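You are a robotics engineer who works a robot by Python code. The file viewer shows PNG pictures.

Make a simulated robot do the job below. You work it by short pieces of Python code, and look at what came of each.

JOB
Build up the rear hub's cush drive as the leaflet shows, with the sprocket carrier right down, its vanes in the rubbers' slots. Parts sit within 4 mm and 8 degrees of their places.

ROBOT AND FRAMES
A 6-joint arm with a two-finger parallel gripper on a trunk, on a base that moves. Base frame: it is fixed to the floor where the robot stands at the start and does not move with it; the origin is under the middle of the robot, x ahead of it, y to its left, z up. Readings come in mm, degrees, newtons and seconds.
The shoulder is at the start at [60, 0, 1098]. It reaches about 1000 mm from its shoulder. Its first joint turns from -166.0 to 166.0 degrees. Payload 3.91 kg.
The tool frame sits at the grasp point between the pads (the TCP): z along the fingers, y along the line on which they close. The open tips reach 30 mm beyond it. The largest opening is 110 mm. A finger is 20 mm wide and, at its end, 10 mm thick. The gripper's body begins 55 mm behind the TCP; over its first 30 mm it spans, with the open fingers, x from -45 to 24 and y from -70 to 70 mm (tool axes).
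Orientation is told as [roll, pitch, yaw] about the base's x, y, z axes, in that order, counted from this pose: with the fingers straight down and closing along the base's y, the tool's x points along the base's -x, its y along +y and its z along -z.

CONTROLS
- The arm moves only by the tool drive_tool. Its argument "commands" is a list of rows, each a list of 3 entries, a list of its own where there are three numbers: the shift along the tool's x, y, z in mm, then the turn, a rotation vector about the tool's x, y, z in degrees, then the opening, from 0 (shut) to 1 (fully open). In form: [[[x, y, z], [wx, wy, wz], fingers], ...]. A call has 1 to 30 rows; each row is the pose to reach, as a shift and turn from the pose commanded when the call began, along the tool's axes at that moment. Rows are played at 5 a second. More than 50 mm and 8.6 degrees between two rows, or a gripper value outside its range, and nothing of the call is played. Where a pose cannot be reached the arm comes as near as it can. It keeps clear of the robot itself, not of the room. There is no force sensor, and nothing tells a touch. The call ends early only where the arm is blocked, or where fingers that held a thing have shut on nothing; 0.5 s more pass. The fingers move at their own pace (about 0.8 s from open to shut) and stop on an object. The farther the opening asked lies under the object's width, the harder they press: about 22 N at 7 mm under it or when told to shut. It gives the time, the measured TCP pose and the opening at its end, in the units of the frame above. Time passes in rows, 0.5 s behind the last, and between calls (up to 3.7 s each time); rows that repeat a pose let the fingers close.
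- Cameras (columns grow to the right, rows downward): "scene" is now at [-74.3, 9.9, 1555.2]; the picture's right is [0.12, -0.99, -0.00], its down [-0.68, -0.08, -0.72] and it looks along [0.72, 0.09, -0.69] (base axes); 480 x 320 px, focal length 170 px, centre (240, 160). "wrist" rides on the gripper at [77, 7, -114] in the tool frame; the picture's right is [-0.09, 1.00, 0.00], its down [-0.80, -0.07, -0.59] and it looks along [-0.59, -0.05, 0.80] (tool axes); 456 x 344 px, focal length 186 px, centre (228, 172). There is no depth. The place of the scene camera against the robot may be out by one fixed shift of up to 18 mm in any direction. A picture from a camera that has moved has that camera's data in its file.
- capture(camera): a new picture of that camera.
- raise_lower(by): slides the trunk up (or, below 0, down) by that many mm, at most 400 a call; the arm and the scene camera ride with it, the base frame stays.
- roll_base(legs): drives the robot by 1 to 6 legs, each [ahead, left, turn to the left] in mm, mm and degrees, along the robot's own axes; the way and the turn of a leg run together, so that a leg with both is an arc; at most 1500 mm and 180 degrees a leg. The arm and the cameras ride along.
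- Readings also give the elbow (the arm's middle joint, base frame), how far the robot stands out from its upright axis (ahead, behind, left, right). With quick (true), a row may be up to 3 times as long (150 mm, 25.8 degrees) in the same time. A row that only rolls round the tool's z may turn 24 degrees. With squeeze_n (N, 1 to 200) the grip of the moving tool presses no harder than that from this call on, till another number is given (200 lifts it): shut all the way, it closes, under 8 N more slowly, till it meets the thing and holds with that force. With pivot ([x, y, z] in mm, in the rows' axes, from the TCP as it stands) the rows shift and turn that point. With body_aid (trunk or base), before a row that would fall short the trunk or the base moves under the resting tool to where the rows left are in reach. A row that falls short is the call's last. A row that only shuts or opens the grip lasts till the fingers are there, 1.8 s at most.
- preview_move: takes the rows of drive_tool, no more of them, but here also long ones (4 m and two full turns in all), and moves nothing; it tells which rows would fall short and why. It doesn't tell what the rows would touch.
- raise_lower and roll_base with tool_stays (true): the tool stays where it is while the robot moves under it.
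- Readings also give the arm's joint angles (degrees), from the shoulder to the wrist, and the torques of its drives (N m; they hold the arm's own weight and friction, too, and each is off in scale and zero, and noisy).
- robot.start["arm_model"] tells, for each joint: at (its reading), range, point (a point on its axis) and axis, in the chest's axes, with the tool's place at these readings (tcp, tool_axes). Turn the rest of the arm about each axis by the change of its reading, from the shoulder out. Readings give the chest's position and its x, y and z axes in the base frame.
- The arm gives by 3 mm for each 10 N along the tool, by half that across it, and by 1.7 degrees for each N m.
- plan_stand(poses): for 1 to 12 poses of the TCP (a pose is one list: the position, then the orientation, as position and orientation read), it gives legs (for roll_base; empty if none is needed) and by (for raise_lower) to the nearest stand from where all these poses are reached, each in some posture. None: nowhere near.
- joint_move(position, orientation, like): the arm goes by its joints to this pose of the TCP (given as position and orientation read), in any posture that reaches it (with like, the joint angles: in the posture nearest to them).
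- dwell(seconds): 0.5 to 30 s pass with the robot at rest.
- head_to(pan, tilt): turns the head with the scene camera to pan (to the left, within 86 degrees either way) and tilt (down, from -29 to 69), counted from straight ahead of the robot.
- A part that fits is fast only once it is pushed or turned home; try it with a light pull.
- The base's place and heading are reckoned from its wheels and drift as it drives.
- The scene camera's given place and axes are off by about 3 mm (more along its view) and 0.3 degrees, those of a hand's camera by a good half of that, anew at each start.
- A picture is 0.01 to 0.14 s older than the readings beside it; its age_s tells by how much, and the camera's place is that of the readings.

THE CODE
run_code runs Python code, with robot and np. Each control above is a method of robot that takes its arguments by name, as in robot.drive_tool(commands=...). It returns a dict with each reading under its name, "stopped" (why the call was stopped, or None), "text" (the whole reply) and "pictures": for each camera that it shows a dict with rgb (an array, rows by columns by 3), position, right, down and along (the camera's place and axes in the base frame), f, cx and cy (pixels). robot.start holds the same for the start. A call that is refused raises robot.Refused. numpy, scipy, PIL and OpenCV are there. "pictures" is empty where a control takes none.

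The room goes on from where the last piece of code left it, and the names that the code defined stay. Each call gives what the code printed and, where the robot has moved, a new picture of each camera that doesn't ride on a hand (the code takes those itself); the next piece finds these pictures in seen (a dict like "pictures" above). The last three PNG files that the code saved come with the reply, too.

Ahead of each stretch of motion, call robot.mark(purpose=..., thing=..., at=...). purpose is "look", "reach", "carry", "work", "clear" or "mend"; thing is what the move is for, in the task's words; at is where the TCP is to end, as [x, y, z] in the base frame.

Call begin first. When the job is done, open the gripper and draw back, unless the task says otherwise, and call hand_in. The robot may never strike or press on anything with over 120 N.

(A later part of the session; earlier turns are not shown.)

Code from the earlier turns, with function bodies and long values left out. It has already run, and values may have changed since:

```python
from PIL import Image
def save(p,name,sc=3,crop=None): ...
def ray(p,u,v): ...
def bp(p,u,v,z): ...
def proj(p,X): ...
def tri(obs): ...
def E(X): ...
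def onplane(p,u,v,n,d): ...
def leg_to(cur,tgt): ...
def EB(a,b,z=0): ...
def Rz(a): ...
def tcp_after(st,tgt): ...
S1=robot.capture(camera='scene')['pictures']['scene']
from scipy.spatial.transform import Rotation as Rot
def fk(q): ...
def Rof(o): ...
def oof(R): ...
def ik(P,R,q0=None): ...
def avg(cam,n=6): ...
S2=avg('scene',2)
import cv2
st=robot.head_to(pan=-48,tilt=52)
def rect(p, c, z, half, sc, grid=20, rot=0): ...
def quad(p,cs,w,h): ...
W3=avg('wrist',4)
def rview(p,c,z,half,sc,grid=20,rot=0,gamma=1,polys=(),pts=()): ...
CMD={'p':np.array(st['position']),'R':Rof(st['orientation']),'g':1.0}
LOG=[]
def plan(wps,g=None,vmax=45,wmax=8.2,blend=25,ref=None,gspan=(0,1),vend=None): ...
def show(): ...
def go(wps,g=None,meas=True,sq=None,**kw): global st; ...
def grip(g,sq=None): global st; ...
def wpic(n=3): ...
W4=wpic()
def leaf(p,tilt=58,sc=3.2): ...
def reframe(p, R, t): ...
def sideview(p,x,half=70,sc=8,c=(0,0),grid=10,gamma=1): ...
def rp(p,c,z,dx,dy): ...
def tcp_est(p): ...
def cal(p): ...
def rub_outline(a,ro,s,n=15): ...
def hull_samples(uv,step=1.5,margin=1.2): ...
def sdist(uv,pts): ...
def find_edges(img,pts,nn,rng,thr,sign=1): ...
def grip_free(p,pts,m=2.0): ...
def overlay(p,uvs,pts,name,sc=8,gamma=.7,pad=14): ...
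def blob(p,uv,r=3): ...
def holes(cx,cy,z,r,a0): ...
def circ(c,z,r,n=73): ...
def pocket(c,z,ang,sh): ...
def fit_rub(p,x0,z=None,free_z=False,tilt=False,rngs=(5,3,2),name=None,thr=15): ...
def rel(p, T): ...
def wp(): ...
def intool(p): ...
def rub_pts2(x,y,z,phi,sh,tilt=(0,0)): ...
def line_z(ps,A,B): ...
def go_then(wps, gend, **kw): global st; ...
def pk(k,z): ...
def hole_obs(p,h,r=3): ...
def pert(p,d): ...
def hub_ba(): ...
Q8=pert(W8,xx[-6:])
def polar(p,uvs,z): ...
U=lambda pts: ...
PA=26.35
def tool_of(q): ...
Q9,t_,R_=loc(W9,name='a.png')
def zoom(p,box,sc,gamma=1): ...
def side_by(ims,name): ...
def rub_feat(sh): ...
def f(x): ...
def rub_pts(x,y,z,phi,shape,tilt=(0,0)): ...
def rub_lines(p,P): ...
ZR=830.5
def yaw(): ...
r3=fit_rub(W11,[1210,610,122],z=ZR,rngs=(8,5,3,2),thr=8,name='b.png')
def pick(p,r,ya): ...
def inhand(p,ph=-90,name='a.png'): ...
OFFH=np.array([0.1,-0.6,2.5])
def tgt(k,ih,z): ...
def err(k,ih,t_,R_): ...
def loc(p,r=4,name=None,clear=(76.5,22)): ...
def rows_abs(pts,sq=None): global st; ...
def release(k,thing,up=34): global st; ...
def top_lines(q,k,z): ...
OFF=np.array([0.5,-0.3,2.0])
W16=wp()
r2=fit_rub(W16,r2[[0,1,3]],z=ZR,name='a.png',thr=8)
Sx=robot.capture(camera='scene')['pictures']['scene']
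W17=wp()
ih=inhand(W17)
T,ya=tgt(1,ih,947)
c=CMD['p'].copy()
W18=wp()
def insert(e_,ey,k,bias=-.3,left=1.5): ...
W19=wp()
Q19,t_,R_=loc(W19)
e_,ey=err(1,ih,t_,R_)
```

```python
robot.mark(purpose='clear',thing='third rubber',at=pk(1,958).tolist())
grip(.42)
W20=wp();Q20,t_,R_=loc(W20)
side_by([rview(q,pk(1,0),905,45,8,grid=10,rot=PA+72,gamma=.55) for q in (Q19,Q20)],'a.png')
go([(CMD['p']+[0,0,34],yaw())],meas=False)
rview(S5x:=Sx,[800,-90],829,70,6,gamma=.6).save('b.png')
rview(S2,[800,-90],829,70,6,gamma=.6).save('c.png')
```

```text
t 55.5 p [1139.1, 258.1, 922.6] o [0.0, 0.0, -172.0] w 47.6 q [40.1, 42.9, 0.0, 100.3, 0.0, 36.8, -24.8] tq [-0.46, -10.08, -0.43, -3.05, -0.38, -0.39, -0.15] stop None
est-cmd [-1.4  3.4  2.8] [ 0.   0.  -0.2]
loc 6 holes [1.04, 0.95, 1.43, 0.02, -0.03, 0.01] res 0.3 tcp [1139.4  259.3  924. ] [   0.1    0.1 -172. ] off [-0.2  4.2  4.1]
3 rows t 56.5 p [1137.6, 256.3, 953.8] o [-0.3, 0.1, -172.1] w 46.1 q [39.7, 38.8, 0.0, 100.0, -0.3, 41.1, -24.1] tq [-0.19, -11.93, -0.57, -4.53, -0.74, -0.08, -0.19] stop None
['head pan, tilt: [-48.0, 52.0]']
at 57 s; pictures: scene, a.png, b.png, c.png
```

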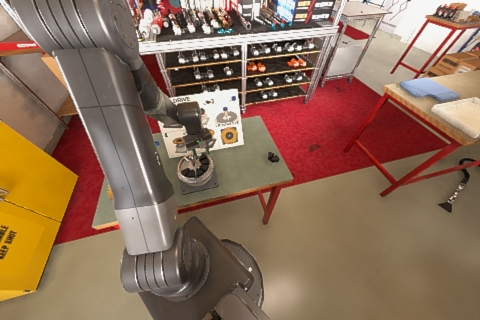

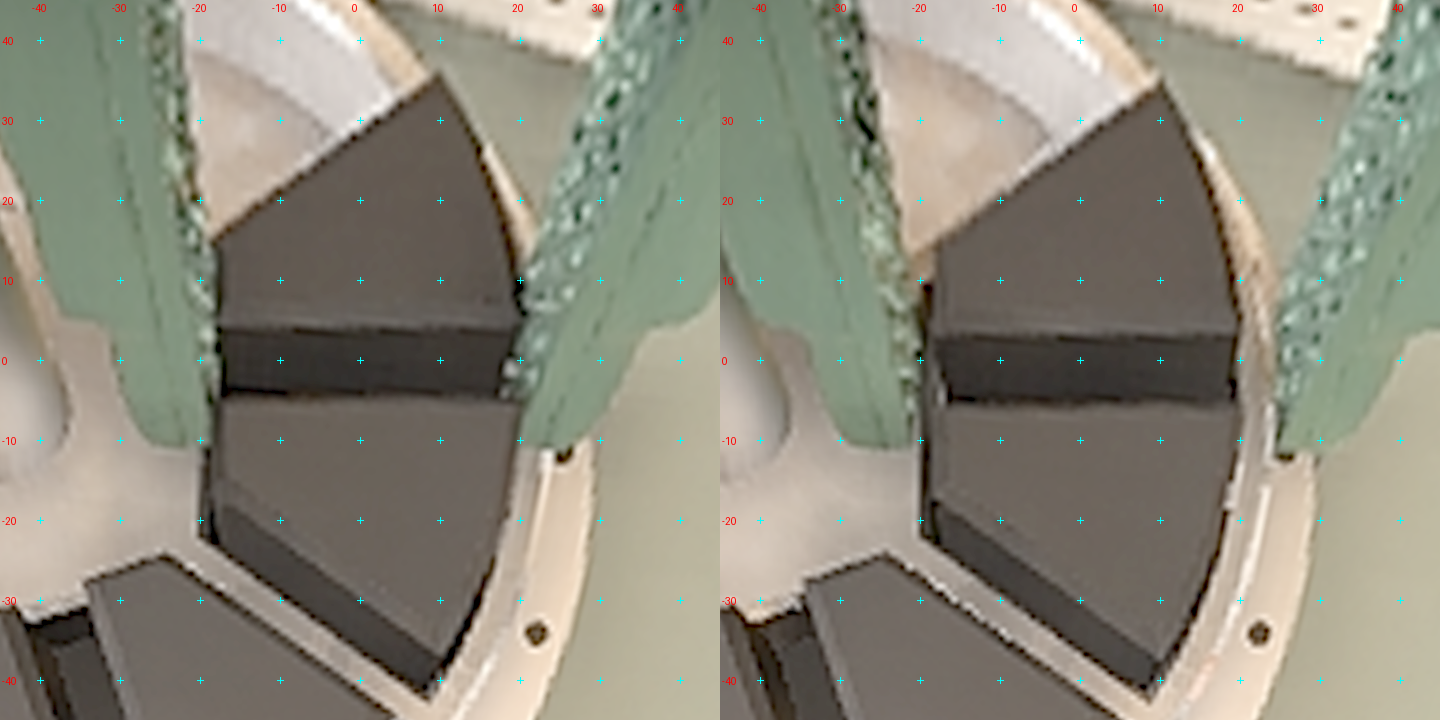

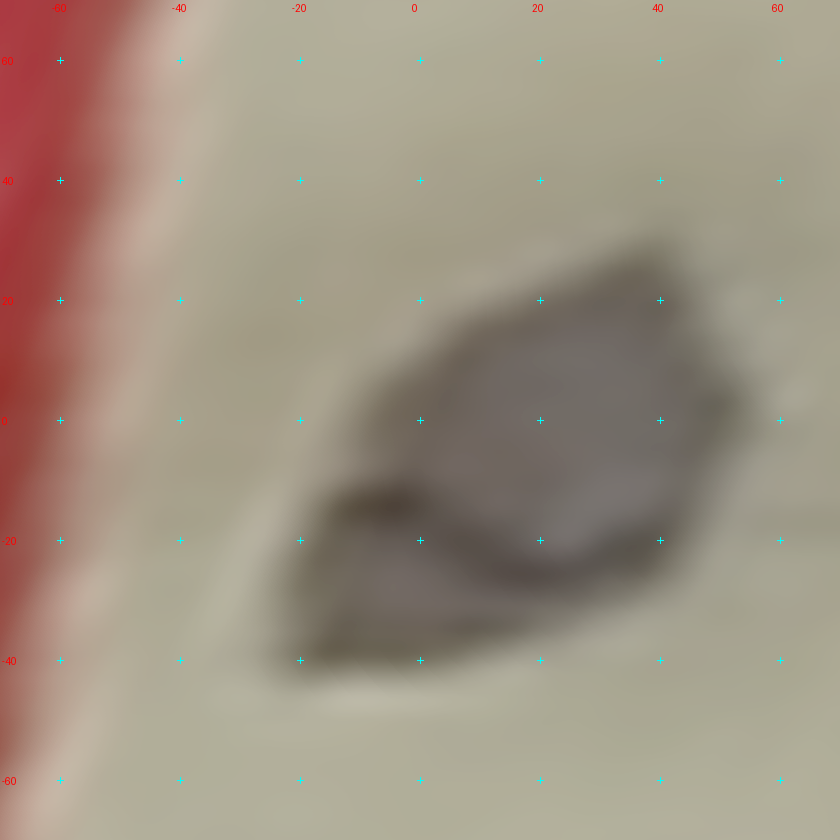

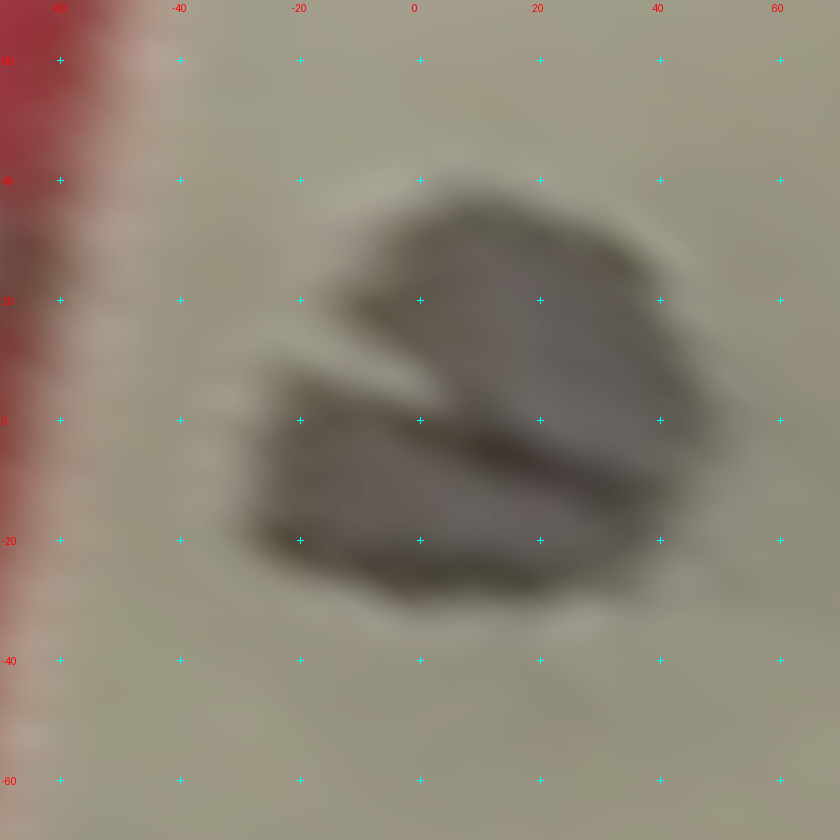

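```python
ch=np.mean([l[1]['chest position'] for l in LOG],0);CA=Rot.from_matrix([np.array(l[1]['chest axes']).T for l in LOG]).mean().as_matrix()
print(ch,np.std([l[1]['chest position'] for l in LOG],0))
qp=None
for c_,s_ in LOG:
    q,e=ik(CA.T@(c_['p']-ch),CA.T@c_['R'],s_['joint angles']);pf,Rf=fk(s_['joint angles'])
    print(np.round((np.array(s_['joint angles'])-q)[[0,1,3,4,5,6]],2).tolist(),'dq',None if qp is None else (q-qp)[[0,1,3,5]],'fk',CA@pf+ch-c_['p'],'rd',np.array(s_['position'])-c_['p']);qp=q
r1=fit_rub(Sx,[808,-100,140],z=ZR,rngs=(3,2,1.5),thr=8);fit_rub(S2,[800,-82,145],z=ZR,rngs=(3,2,1.5),thr=8);fit_rub(S1,[810,-52,145],z=ZR,rngs=(3,2,1.5),thr=8)
fit_rub(Sx,[1216,605,111],z=ZR,rngs=(3,2,1.5),thr=8)
W21=wp();Q21,t_,R_=loc(W21)
```

```text
[1587.8   94.8 1097. ] [0.8 0.7 0.6]
[0.03, -0.24, 0.46, 0.13, -0.51, -0.24] dq None fk [ 1.1 -0.9 -0.8] rd [ 1.6 -1.1  3.5]
[0.29, 0.13, 0.1, 0.03, -0.31, -0.4] dq [  9.9  26.    0.3 -26.3] fk [ 2.1  1.4 -1.5] rd [0.6 2.7 1.9]
[0.23, -0.11, 0.32, 0.34, -0.59, -0.39] dq [-0.1  6.3 -0.3 -6. ] fk [ 1.5  0.4 -0.2] rd [0.4 1.4 2.6]
[0.16, 0.1, 0.18, -0.06, -0.46, -0.02] dq [ 0.1  0.4 -0.2 -0.2] fk [ 1.5  0.8 -1.4] rd [0.1 1.7 2.5]
[-0.04, 0.19, 0.31, -0.15, -0.8, 0.41] dq [-28.3 -26.1  24.1   2. ] fk [ 0.2  0.  -2.1] rd [-0.7  0.3  2.4]
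[-0.11, -0.5, 0.09, 0.06, 0.71, 0.1] dq [ 0.4  7.6  1.3 -8.9] fk [ 1.5 -1.3  3. ] rd [ 0.6 -2.   7.8]
[0.19, 0.2, 0.12, 0.26, -0.31, -0.4] dq [-0.  -0.3 -0.   0.3] fk [ 1.2  0.4 -1.7] rd [1.  0.6 1.7]
[-0.11, 0.43, 0.37, 0.05, -0.9, 0.11] dq [-0.  -4.9 -0.8  5.7] fk [ 0.9 -1.1 -3.9] rd [ 0.  -1.8 -0.4]
[-0.05, -0.03, 0.79, 0.02, -0.74, 0.19] dq [ 41.3  20.4 -26.2   5.8] fk [ 1.8 -3.8 -2.6] rd [ 1.2 -1.7  0.6]
[0.29, 0.11, 0.42, 0.42, -0.91, -0.64] dq [ 0.3  4.1 -0.7 -3.3] fk [ 2.4 -0.5 -2.6] rd [ 1.7 -0.5 -0.2]
[0.06, 0.39, 0.32, -0.24, -0.71, 0.07] dq [-50.4 -23.3  29.2  -5.9] fk [ 1.4  0.7 -3.1] rd [-0.3  1.1  1.3]
[0.25, -0.15, 0.19, 0.87, -0.15, -1.12] dq [ 0.   3.   0.7 -3.8] fk [ 2.  -0.2 -0. ] rd [ 0.7 -1.1  3.8]
[0.19, -0.67, 1.53, -0.18, -1.24, -0.19] dq [ 37.1  37.5 -79.9  42.4] fk [4.3 0.1 0.1] rd [2.5 1.  3.4]
[0.08, -0.37, 1.03, -0.08, -1.04, 0.18] dq [ 0.   3.6 -1.1 -2.5] fk [ 2.  -0.1 -1. ] rd [-0.   1.3  2.2]
[0.02, -0.01, 0.34, -0.25, -0.33, 0.4] dq [-26.8 -39.3  68.3 -29. ] fk [ 1.8  0.2 -0.9] rd [1.3 2.  3. ]
[0.12, 0.14, 0.03, -0.25, -0.16, 0.32] dq [-0.3  3.1  0.5 -3.6] fk [ 0.5  1.4 -1. ] rd [-0.3  2.5  3.3]
[-0.07, 0.37, 0.1, -0.25, -0.57, 0.52] dq [-0.  -4.2 -0.7  4.9] fk [-0.5  0.2 -2.9] rd [-2.   1.2 -0.1]
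rub [ 801.1 -106.9  830.5  152.8    0.    -0. ] 29 0.16
rub [798.6 -86.3 830.5 147.7   0.    0. ] 15 0.22
rub [811.9 -51.8 830.5 144.   -0.    0. ] 9 0.09
rub [1212.8  600.9  830.5  110.6    0.    -0. ] 29 0.2
est-cmd [-2.6  1.6  0.3] [-0.3  0.1 -0.3]
loc 7 holes [1.38, 0.43, 0.69, 0.01, -0.04, 0.04] res 0.9 tcp [1138.7  256.6  954.7] [  -0.1    0.2 -172. ] off [-1.   1.5  0.8]
at 57 s; pictures: none, as the robot has not moved
```

```python
OFF=np.array([0.6,0.5,2.2])
robot.mark(purpose='reach',thing='fourth rubber',at=[r3[0],r3[1],849])
go([(CMD['p']+[15,100,2],192),(np.array([r3[0]-6,r3[1]-30,922])-OFF,r3[3]+89),(np.array([r3[0],r3[1],885])-OFF,r3[3]+90)],g=.55,gspan=(.3,1),meas=False)
W22=wp();r3=fit_rub(W22,r3[[0,1,3]],z=ZR+.7,name='a.png',thr=8);fit_rub(W22,r3[[0,1,3]],z=ZR,free_z=True,thr=8)
```

```text
11 rows t 59.9 p [1216.0, 605.6, 884.4] o [0.1, -0.3, -158.9] w 60.0 q [76.7, 61.9, 0.0, 64.2, 0.2, 53.6, -74.5] tq [-0.48, -18.64, -0.9, -5.63, -0.98, -0.15, -0.17] stop None
['head pan, tilt: [-48.0, 52.0]']
est-cmd [0.6 1.2 1.3] [ 0.1 -0.3  0. ]
rub [1215.2  604.5  831.2  111.1    0.     0. ] 116 0.25
rub [1215.2  604.5  831.1  111.1    0.     0. ] 116 0.26
at 60 s; pictures: scene, a.png
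```

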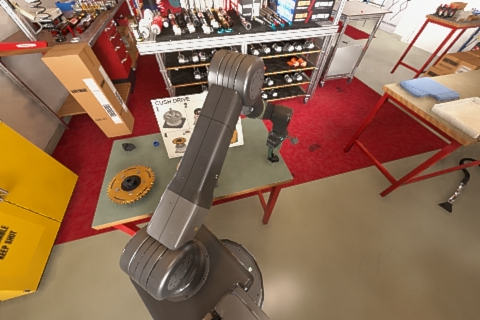

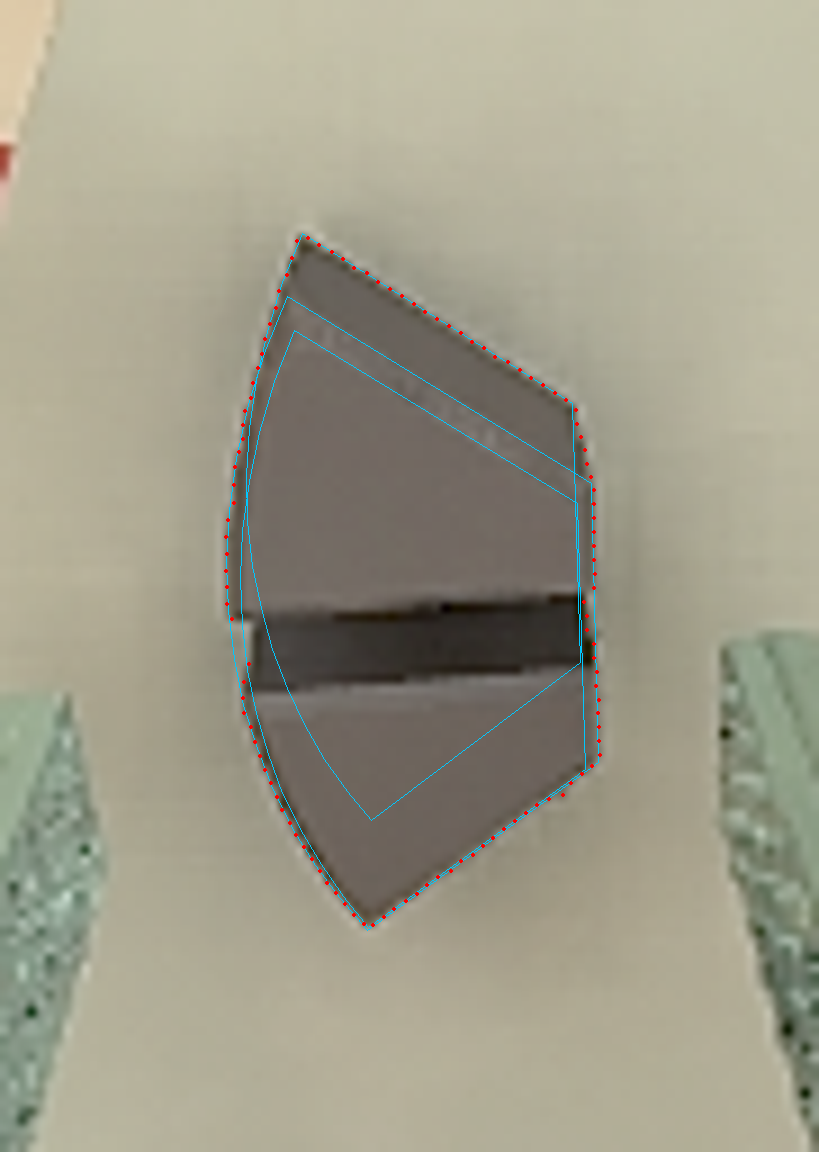

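```python
pick(W22,r3,r3[3]+90)
W23=wp();ih=inhand(W23)
assert 38<st['width']<40.5 and abs(ih[0])<4
T,ya=tgt(2,ih,946)
def offh(ya): return np.array([-.6,1.2,3.])-Rz(ya)@[1.2,0,0]
robot.mark(purpose='carry',thing='fourth rubber into its hub pocket',at=[T[0],T[1],924])
c=CMD['p'].copy()
go([(c+[0,0,40],yaw()),(c+[-30,-90,115],214),([1108,310,988],254),(T+[0,0,42]-offh(ya),ya),(T-offh(ya),ya)],meas=False,blend=16)
W24=wp();Q24,t_,R_=loc(W24,name='a.png');e_,ey=err(2,ih,t_,R_)
side_by([zoom(W23,(195,85,260,195),11,.55),zoom(W24,(195,85,260,195),11,.55)],'b.png');save(W24,'w.png',2.5)
```

```text
5 rows t 62.1 p [1216.2, 604.1, 851.0] o [0.2, -0.3, -158.9] w 39.2 q [76.6, 65.1, 0.0, 64.2, 0.2, 50.6, -74.5] tq [-0.18, -19.17, -0.67, -5.22, -0.98, -0.12, -0.13] stop None
est-cmd [1.6 0.1 3.6] [ 0.2 -0.3  0. ]
rub [  0.3  -0.3 -19.7 -90.2  -0.    0. ] 97 0.15
rub [  0.6  -0.3 -20.5 -90.1  -0.   -0. ] 97 0.16
14 rows t 65.9 p [1103.8, 214.4, 941.8] o [0.0, -0.1, -100.1] w 39.2 q [33.6, 41.6, 0.0, 97.3, 0.1, 41.0, -90.5] tq [0.24, -13.42, -0.64, -4.04, -0.74, -0.24, -0.21] stop None
['head pan, tilt: [-48.0, 52.0]']
est-cmd [ 1.2 -0.5 -0.7] [ 0.  -0.1 -0.6]
loc 6 holes [-0.98, 1.49, 0.97, 0.04, 0.03, -0.1] res 0.7 tcp [1102.7  216.6  943.1] [ -0.1   0.  -99.9] off [0.4 1.2 0.1]
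bottom err radial,tang,z [-0.9  1.  18.9] yaw -0.31
at 66 s; pictures: scene, a.png, b.png, w.png
```

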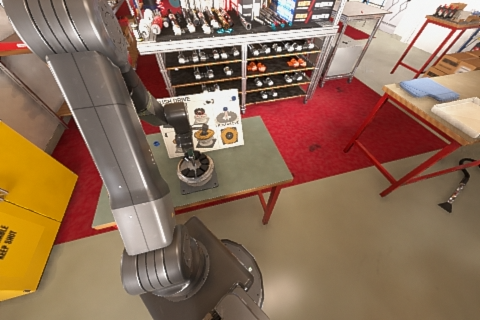

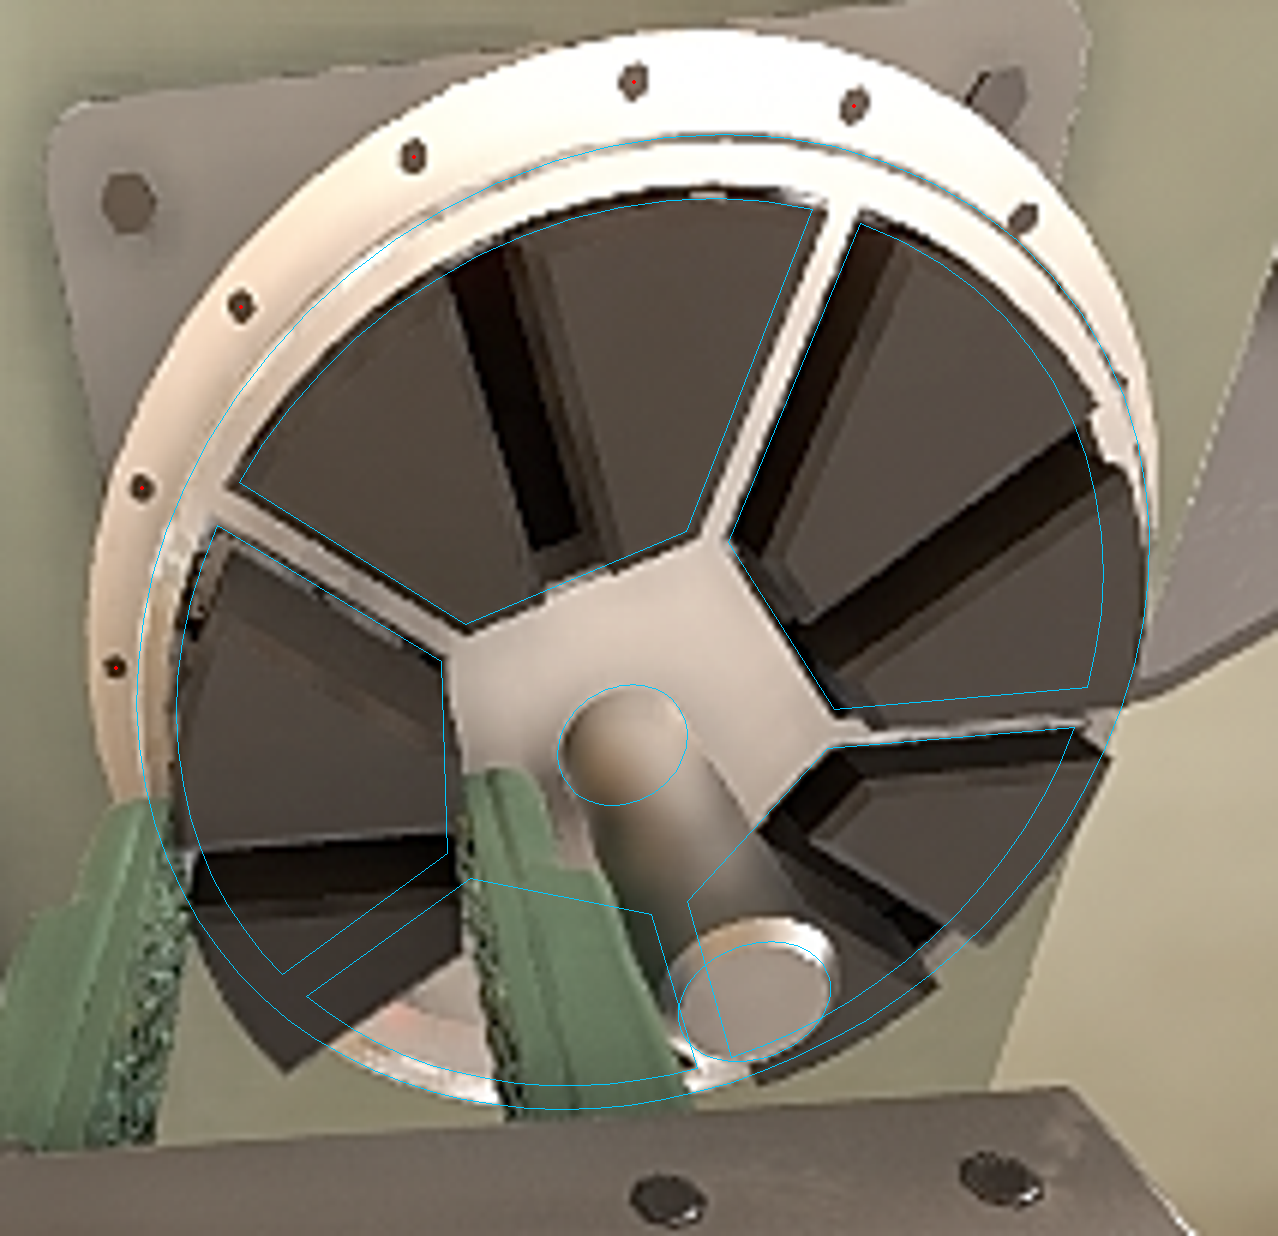

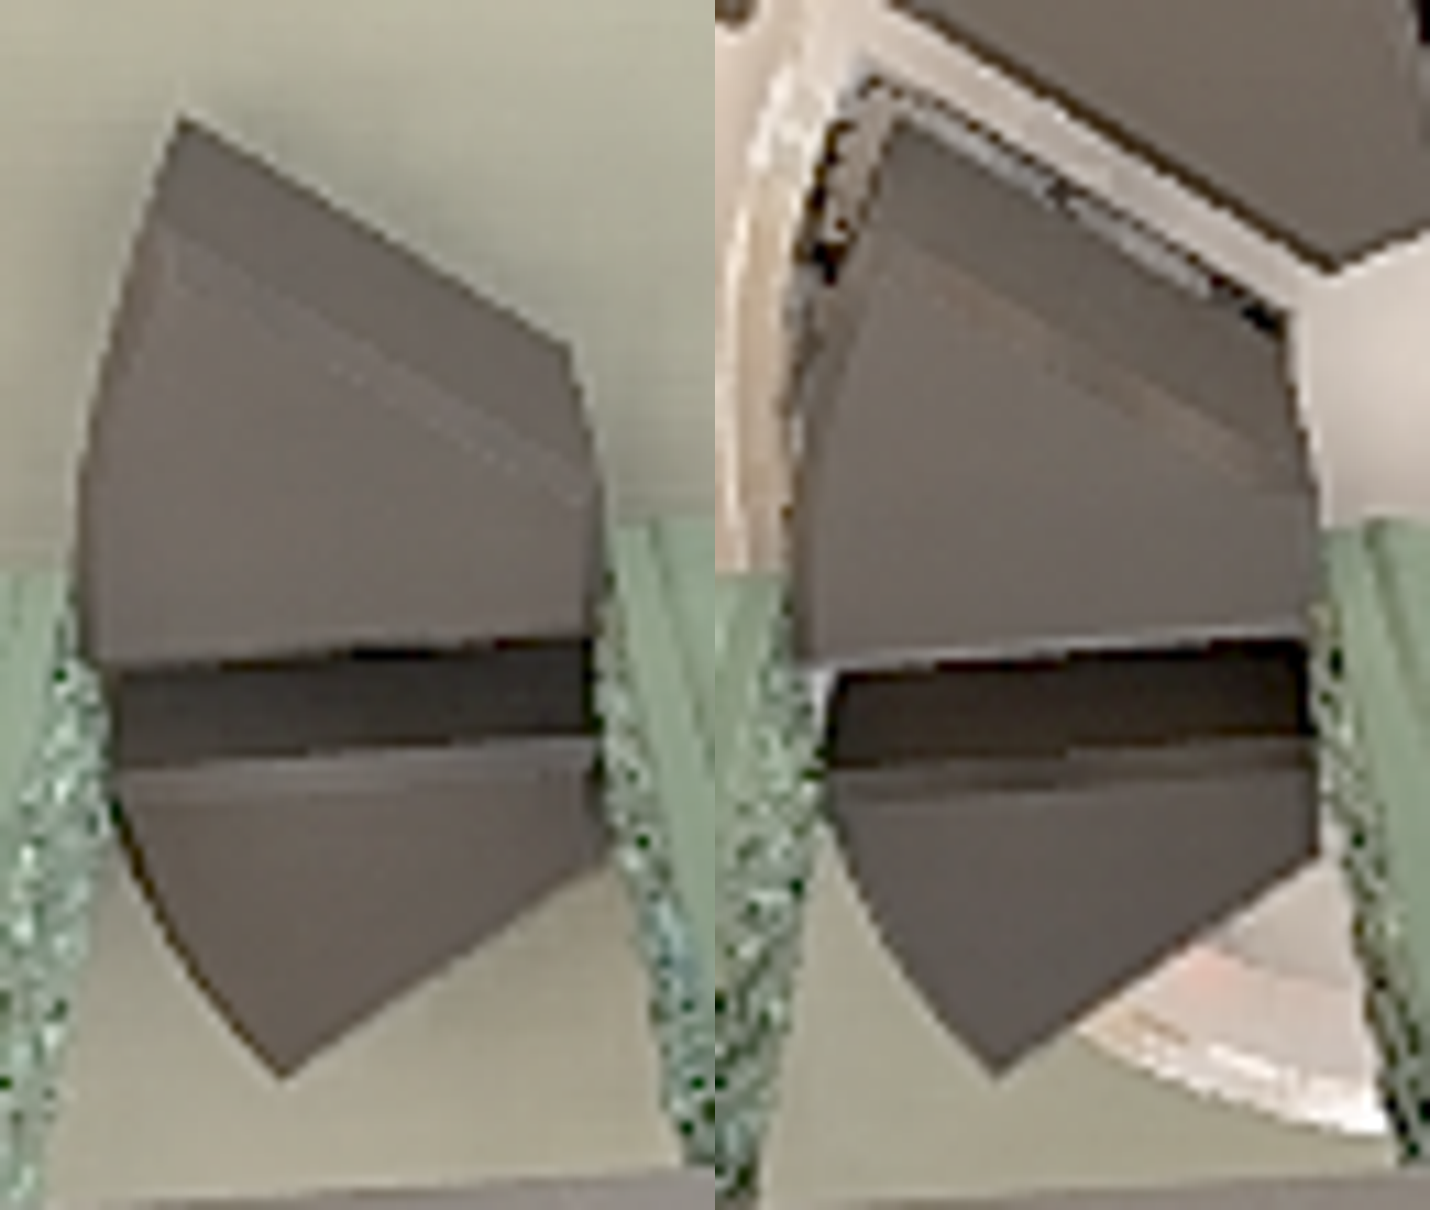

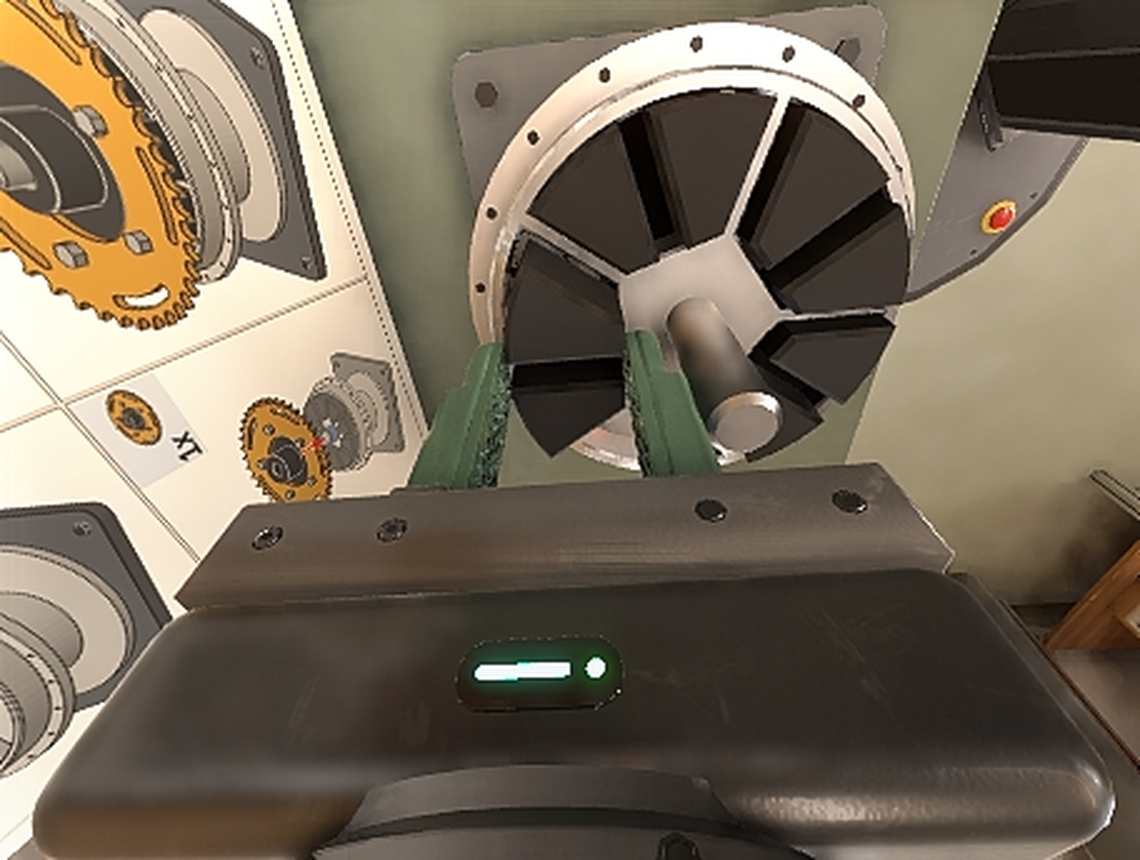

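```python
insert(e_*[.6,.6,1],ey*.6,2,bias=-.2,left=.5)
W25=wp();Q25,t_,R_=loc(W25);e_,ey=err(2,ih,t_,R_)
side_by([zoom(W24,(195,85,260,195),11,.55),zoom(W25,(195,85,260,195),11,.55)],'b.png')
```

```text
t 67.4 p [1101.7, 217.6, 925.0] o [0.1, -0.2, -99.4] w 39.2 q [34.0, 43.8, 0.0, 97.0, 0.1, 39.2, -91.4] tq [0.48, -13.47, -0.37, -4.38, -0.83, -0.2, -0.23] stop None
est-cmd [-0.7  1.   1.3] [ 0.1 -0.2 -0. ]
loc 6 holes [0.43, 2.43, 1.5, 0.03, 0.03, -0.06] res 0.7 tcp [1101.5  219.9  927.3] [  0.   -0.1 -99.4] off [-0.3  3.6  2.7]
bottom err radial,tang,z [ 0.7 -1.9  3.2] yaw 0.19
at 67 s; pictures: scene, b.png
```

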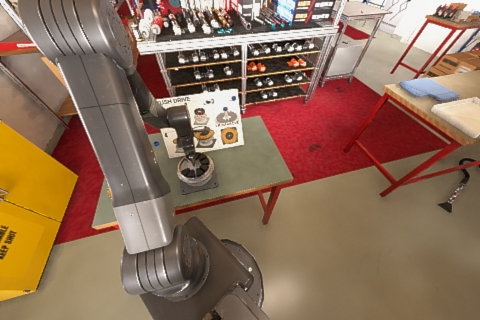

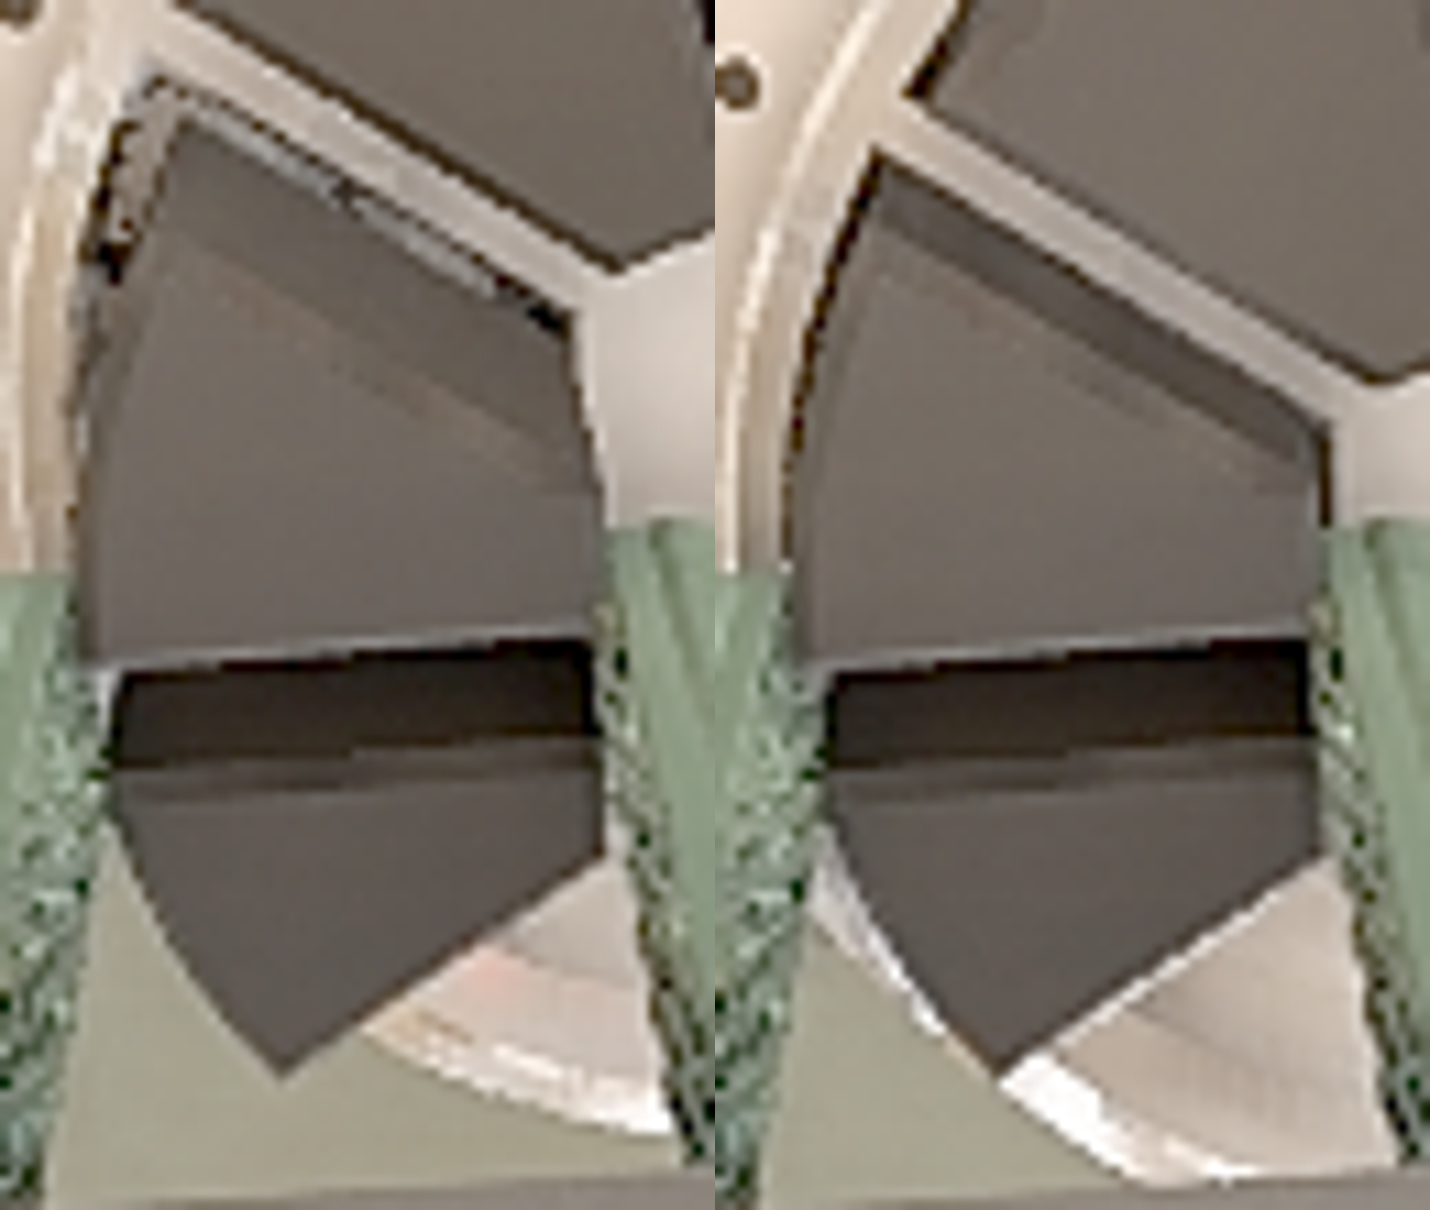

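```python
go([(CMD['p']+[0,-.6,-2],yaw())],meas=False)
release(2,'fourth rubber',36)
W26=wp();Q26,t_,R_=loc(W26)
lo,sc=overlay(Q26,sum([top_lines(Q26,k,904.3) for k in (0,1,2,4)],[]),[],'a.png',8,gamma=.55,pad=12)
def prev(wps):
    rows=[]
    for P,ya in wps:
        rows.append([(CMD['R'].T@(np.array(P)-CMD['p'])).tolist(),np.degrees(Rot.from_matrix(CMD['R'].T@Rof([0,0,ya])).as_rotvec()).tolist(),CMD['g']])
        print(P,ya,*ik(CA.T@(np.array(P)-ch),CA.T@Rof([0,0,ya]),st['joint angles']))
    print(robot.preview_move(commands=rows)['text'])
prev([([1060,60,975],255),([850,-85,940],243),([804,-103,885],241),([804,-103,847],241),([900,-50,960],260),([1127,166,985],332),([1127,166,922],332)])
```

```text
1 rows t 67.8 p [1103.1, 216.6, 925.0] o [0.0, -0.2, -99.4] w 39.2 q [33.9, 43.9, 0.0, 97.1, 0.2, 38.9, -91.4] tq [0.07, -11.76, -0.74, -3.54, -0.63, 0.18, -0.23] stop None
['head pan, tilt: [-48.0, 52.0]']
t 69.5 p [1103.4, 215.6, 961.6] o [0.0, 0.0, -99.4] w 46.0 q [33.7, 39.6, 0.0, 96.7, 0.1, 43.6, -91.1] tq [0.52, -12.77, -0.53, -4.97, -0.8, -0.09, -0.26] stop None
est-cmd [0.7 0.2 2.4] [ 0.  0. -0.]
loc 7 holes [-0.38, 1.7, 0.52, 0.04, -0.03, 0.04] res 3.2 tcp [1102.3  217.8  961.3] [  0.    0.1 -99.3] off [0.5 2.1 2.7]
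[1060, 60, 975] 255 [ 14.1  39.4   0.   92.4  -0.   48.2 -65.8] 5.289942626787379e-12
[850, -85, 940] 243 [  5.1  66.5   0.   42.6  -0.   70.8 -44.8] 2.338119915483993e-13
[804, -103, 885] 241 [  4.9  78.4   0.   26.1  -0.   75.5 -42.6] 2.6729142319589594e-13
[804, -103, 847] 241 [  4.9  81.6   0.   25.6  -0.   72.9 -42.6] 6.117778421803938e-13
[900, -50, 960] 260 [  6.7  57.9   0.   57.4  -0.   64.7 -63.4] 5.34477908939648e-13
[1127, 166, 985] 332 [  27.5   33.2    0.   101.9   -0.    44.9 -156.2] 1.1208844149172808e-13
[1127, 166, 922] 332 [  27.5   41.2    0.   103.6   -0.1   35.3 -156.2] 2.6997275172400887e-13
every row is in reach
at 70 s; pictures: scene, a.png
```

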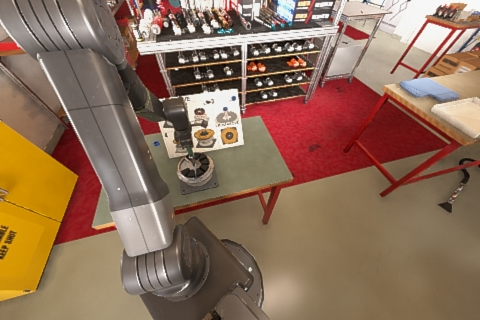

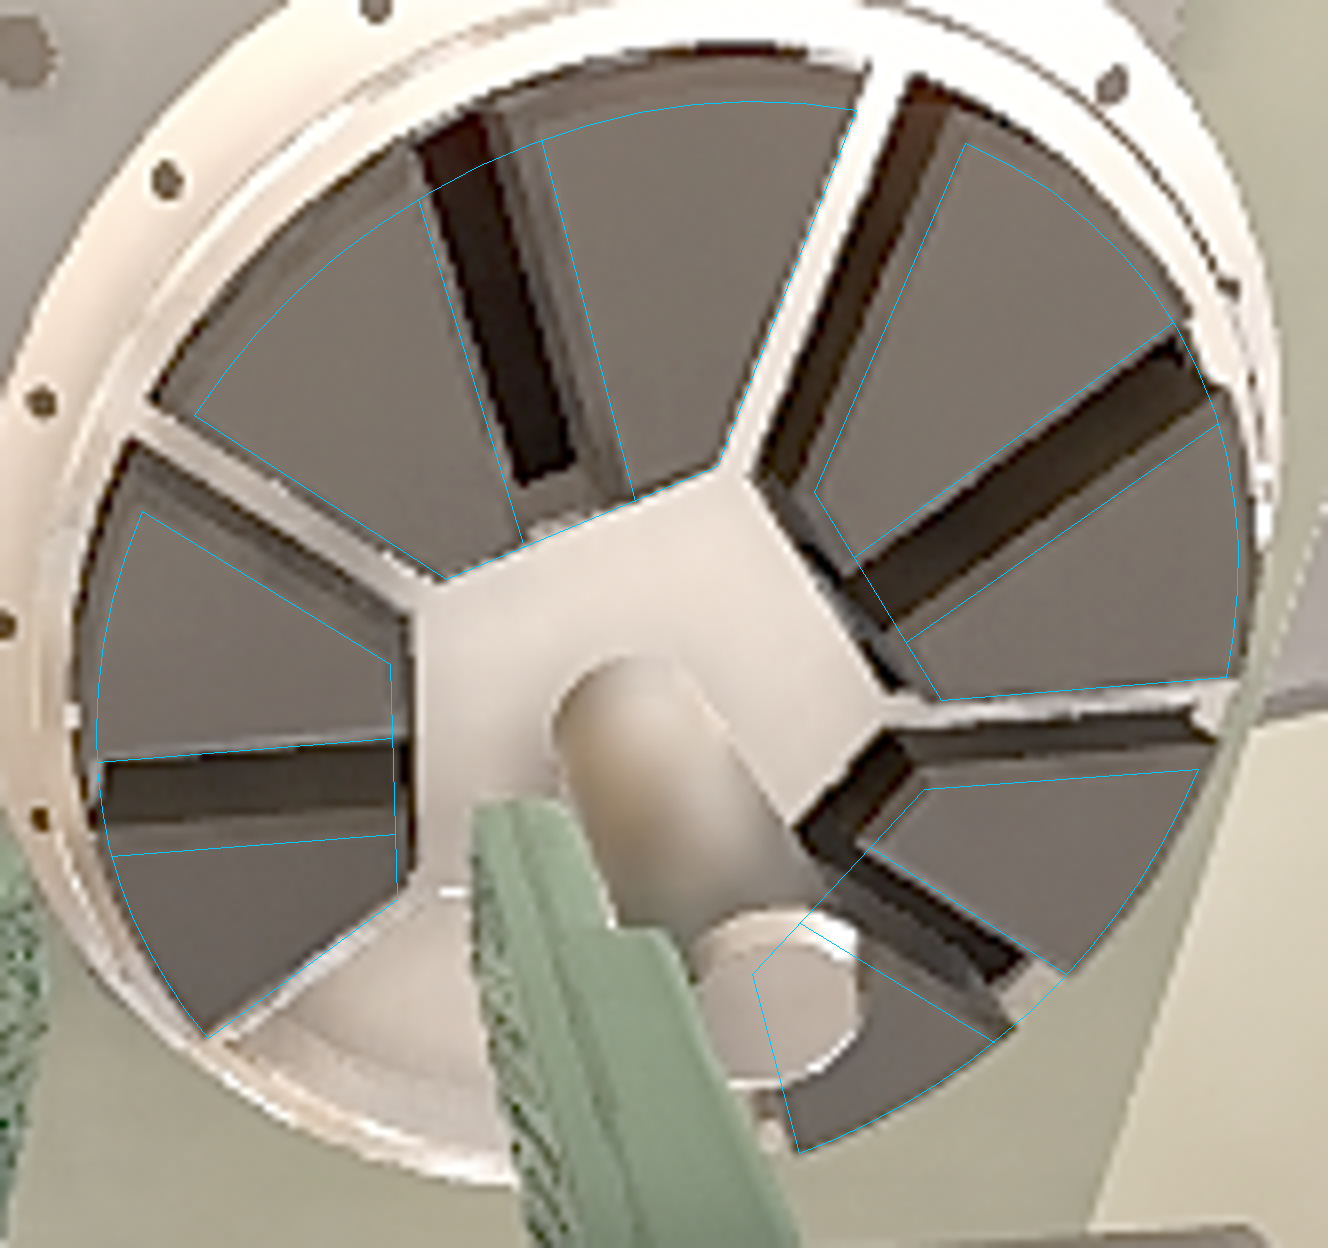

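```python
BR=np.array([1054.5,510.3,805.]);BL,e=tri([(W3,758/3,417/3),(W4,1239/3,19/3),(Q8,1241/3,190/3),(Q9,1356/3,210/3)]);print(BL,e)
BL[2]=805;ex=(BR-BL)/np.linalg.norm(BR-BL);hz=np.cross([0,0,1],ex)
def leaf(p,box=(0,430,-5,310),tilt=58,sc=3.2):
    up=hz*np.cos(np.radians(tilt))+np.array([0,0,1])*np.sin(np.radians(tilt))
    A,B=np.meshgrid(np.arange(box[0],box[1],1/sc),np.arange(box[3],box[2],-1/sc))
    X=BL+A[...,None]*ex+B[...,None]*up
    uv=(proj(p,X)-.5).astype(np.float32);uv[(X-p['position'])@p['along']<1]=-10
    return Image.fromarray(cv2.remap(p['rgb'],uv[...,0],uv[...,1],cv2.INTER_LANCZOS4))
leaf(Q26,(0,290,0,260),sc=5).save('a.png')
side_by([leaf(q,(30,125,0,115),sc=7.5) for q in (Q8,Q9)],'b.png')
side_by([leaf(W3,(280,425,0,260),sc=4.5),leaf(W4,(140,285,0,260),sc=4.5)],'c.png')
```

```text
[977.5  97.1 805.3] [array([0.1, 0.2]), array([-1., -0.]), array([ 1.2, -0.2]), array([-0.4,  0.3])]
at 70 s; pictures: a.png, b.png, c.png
```

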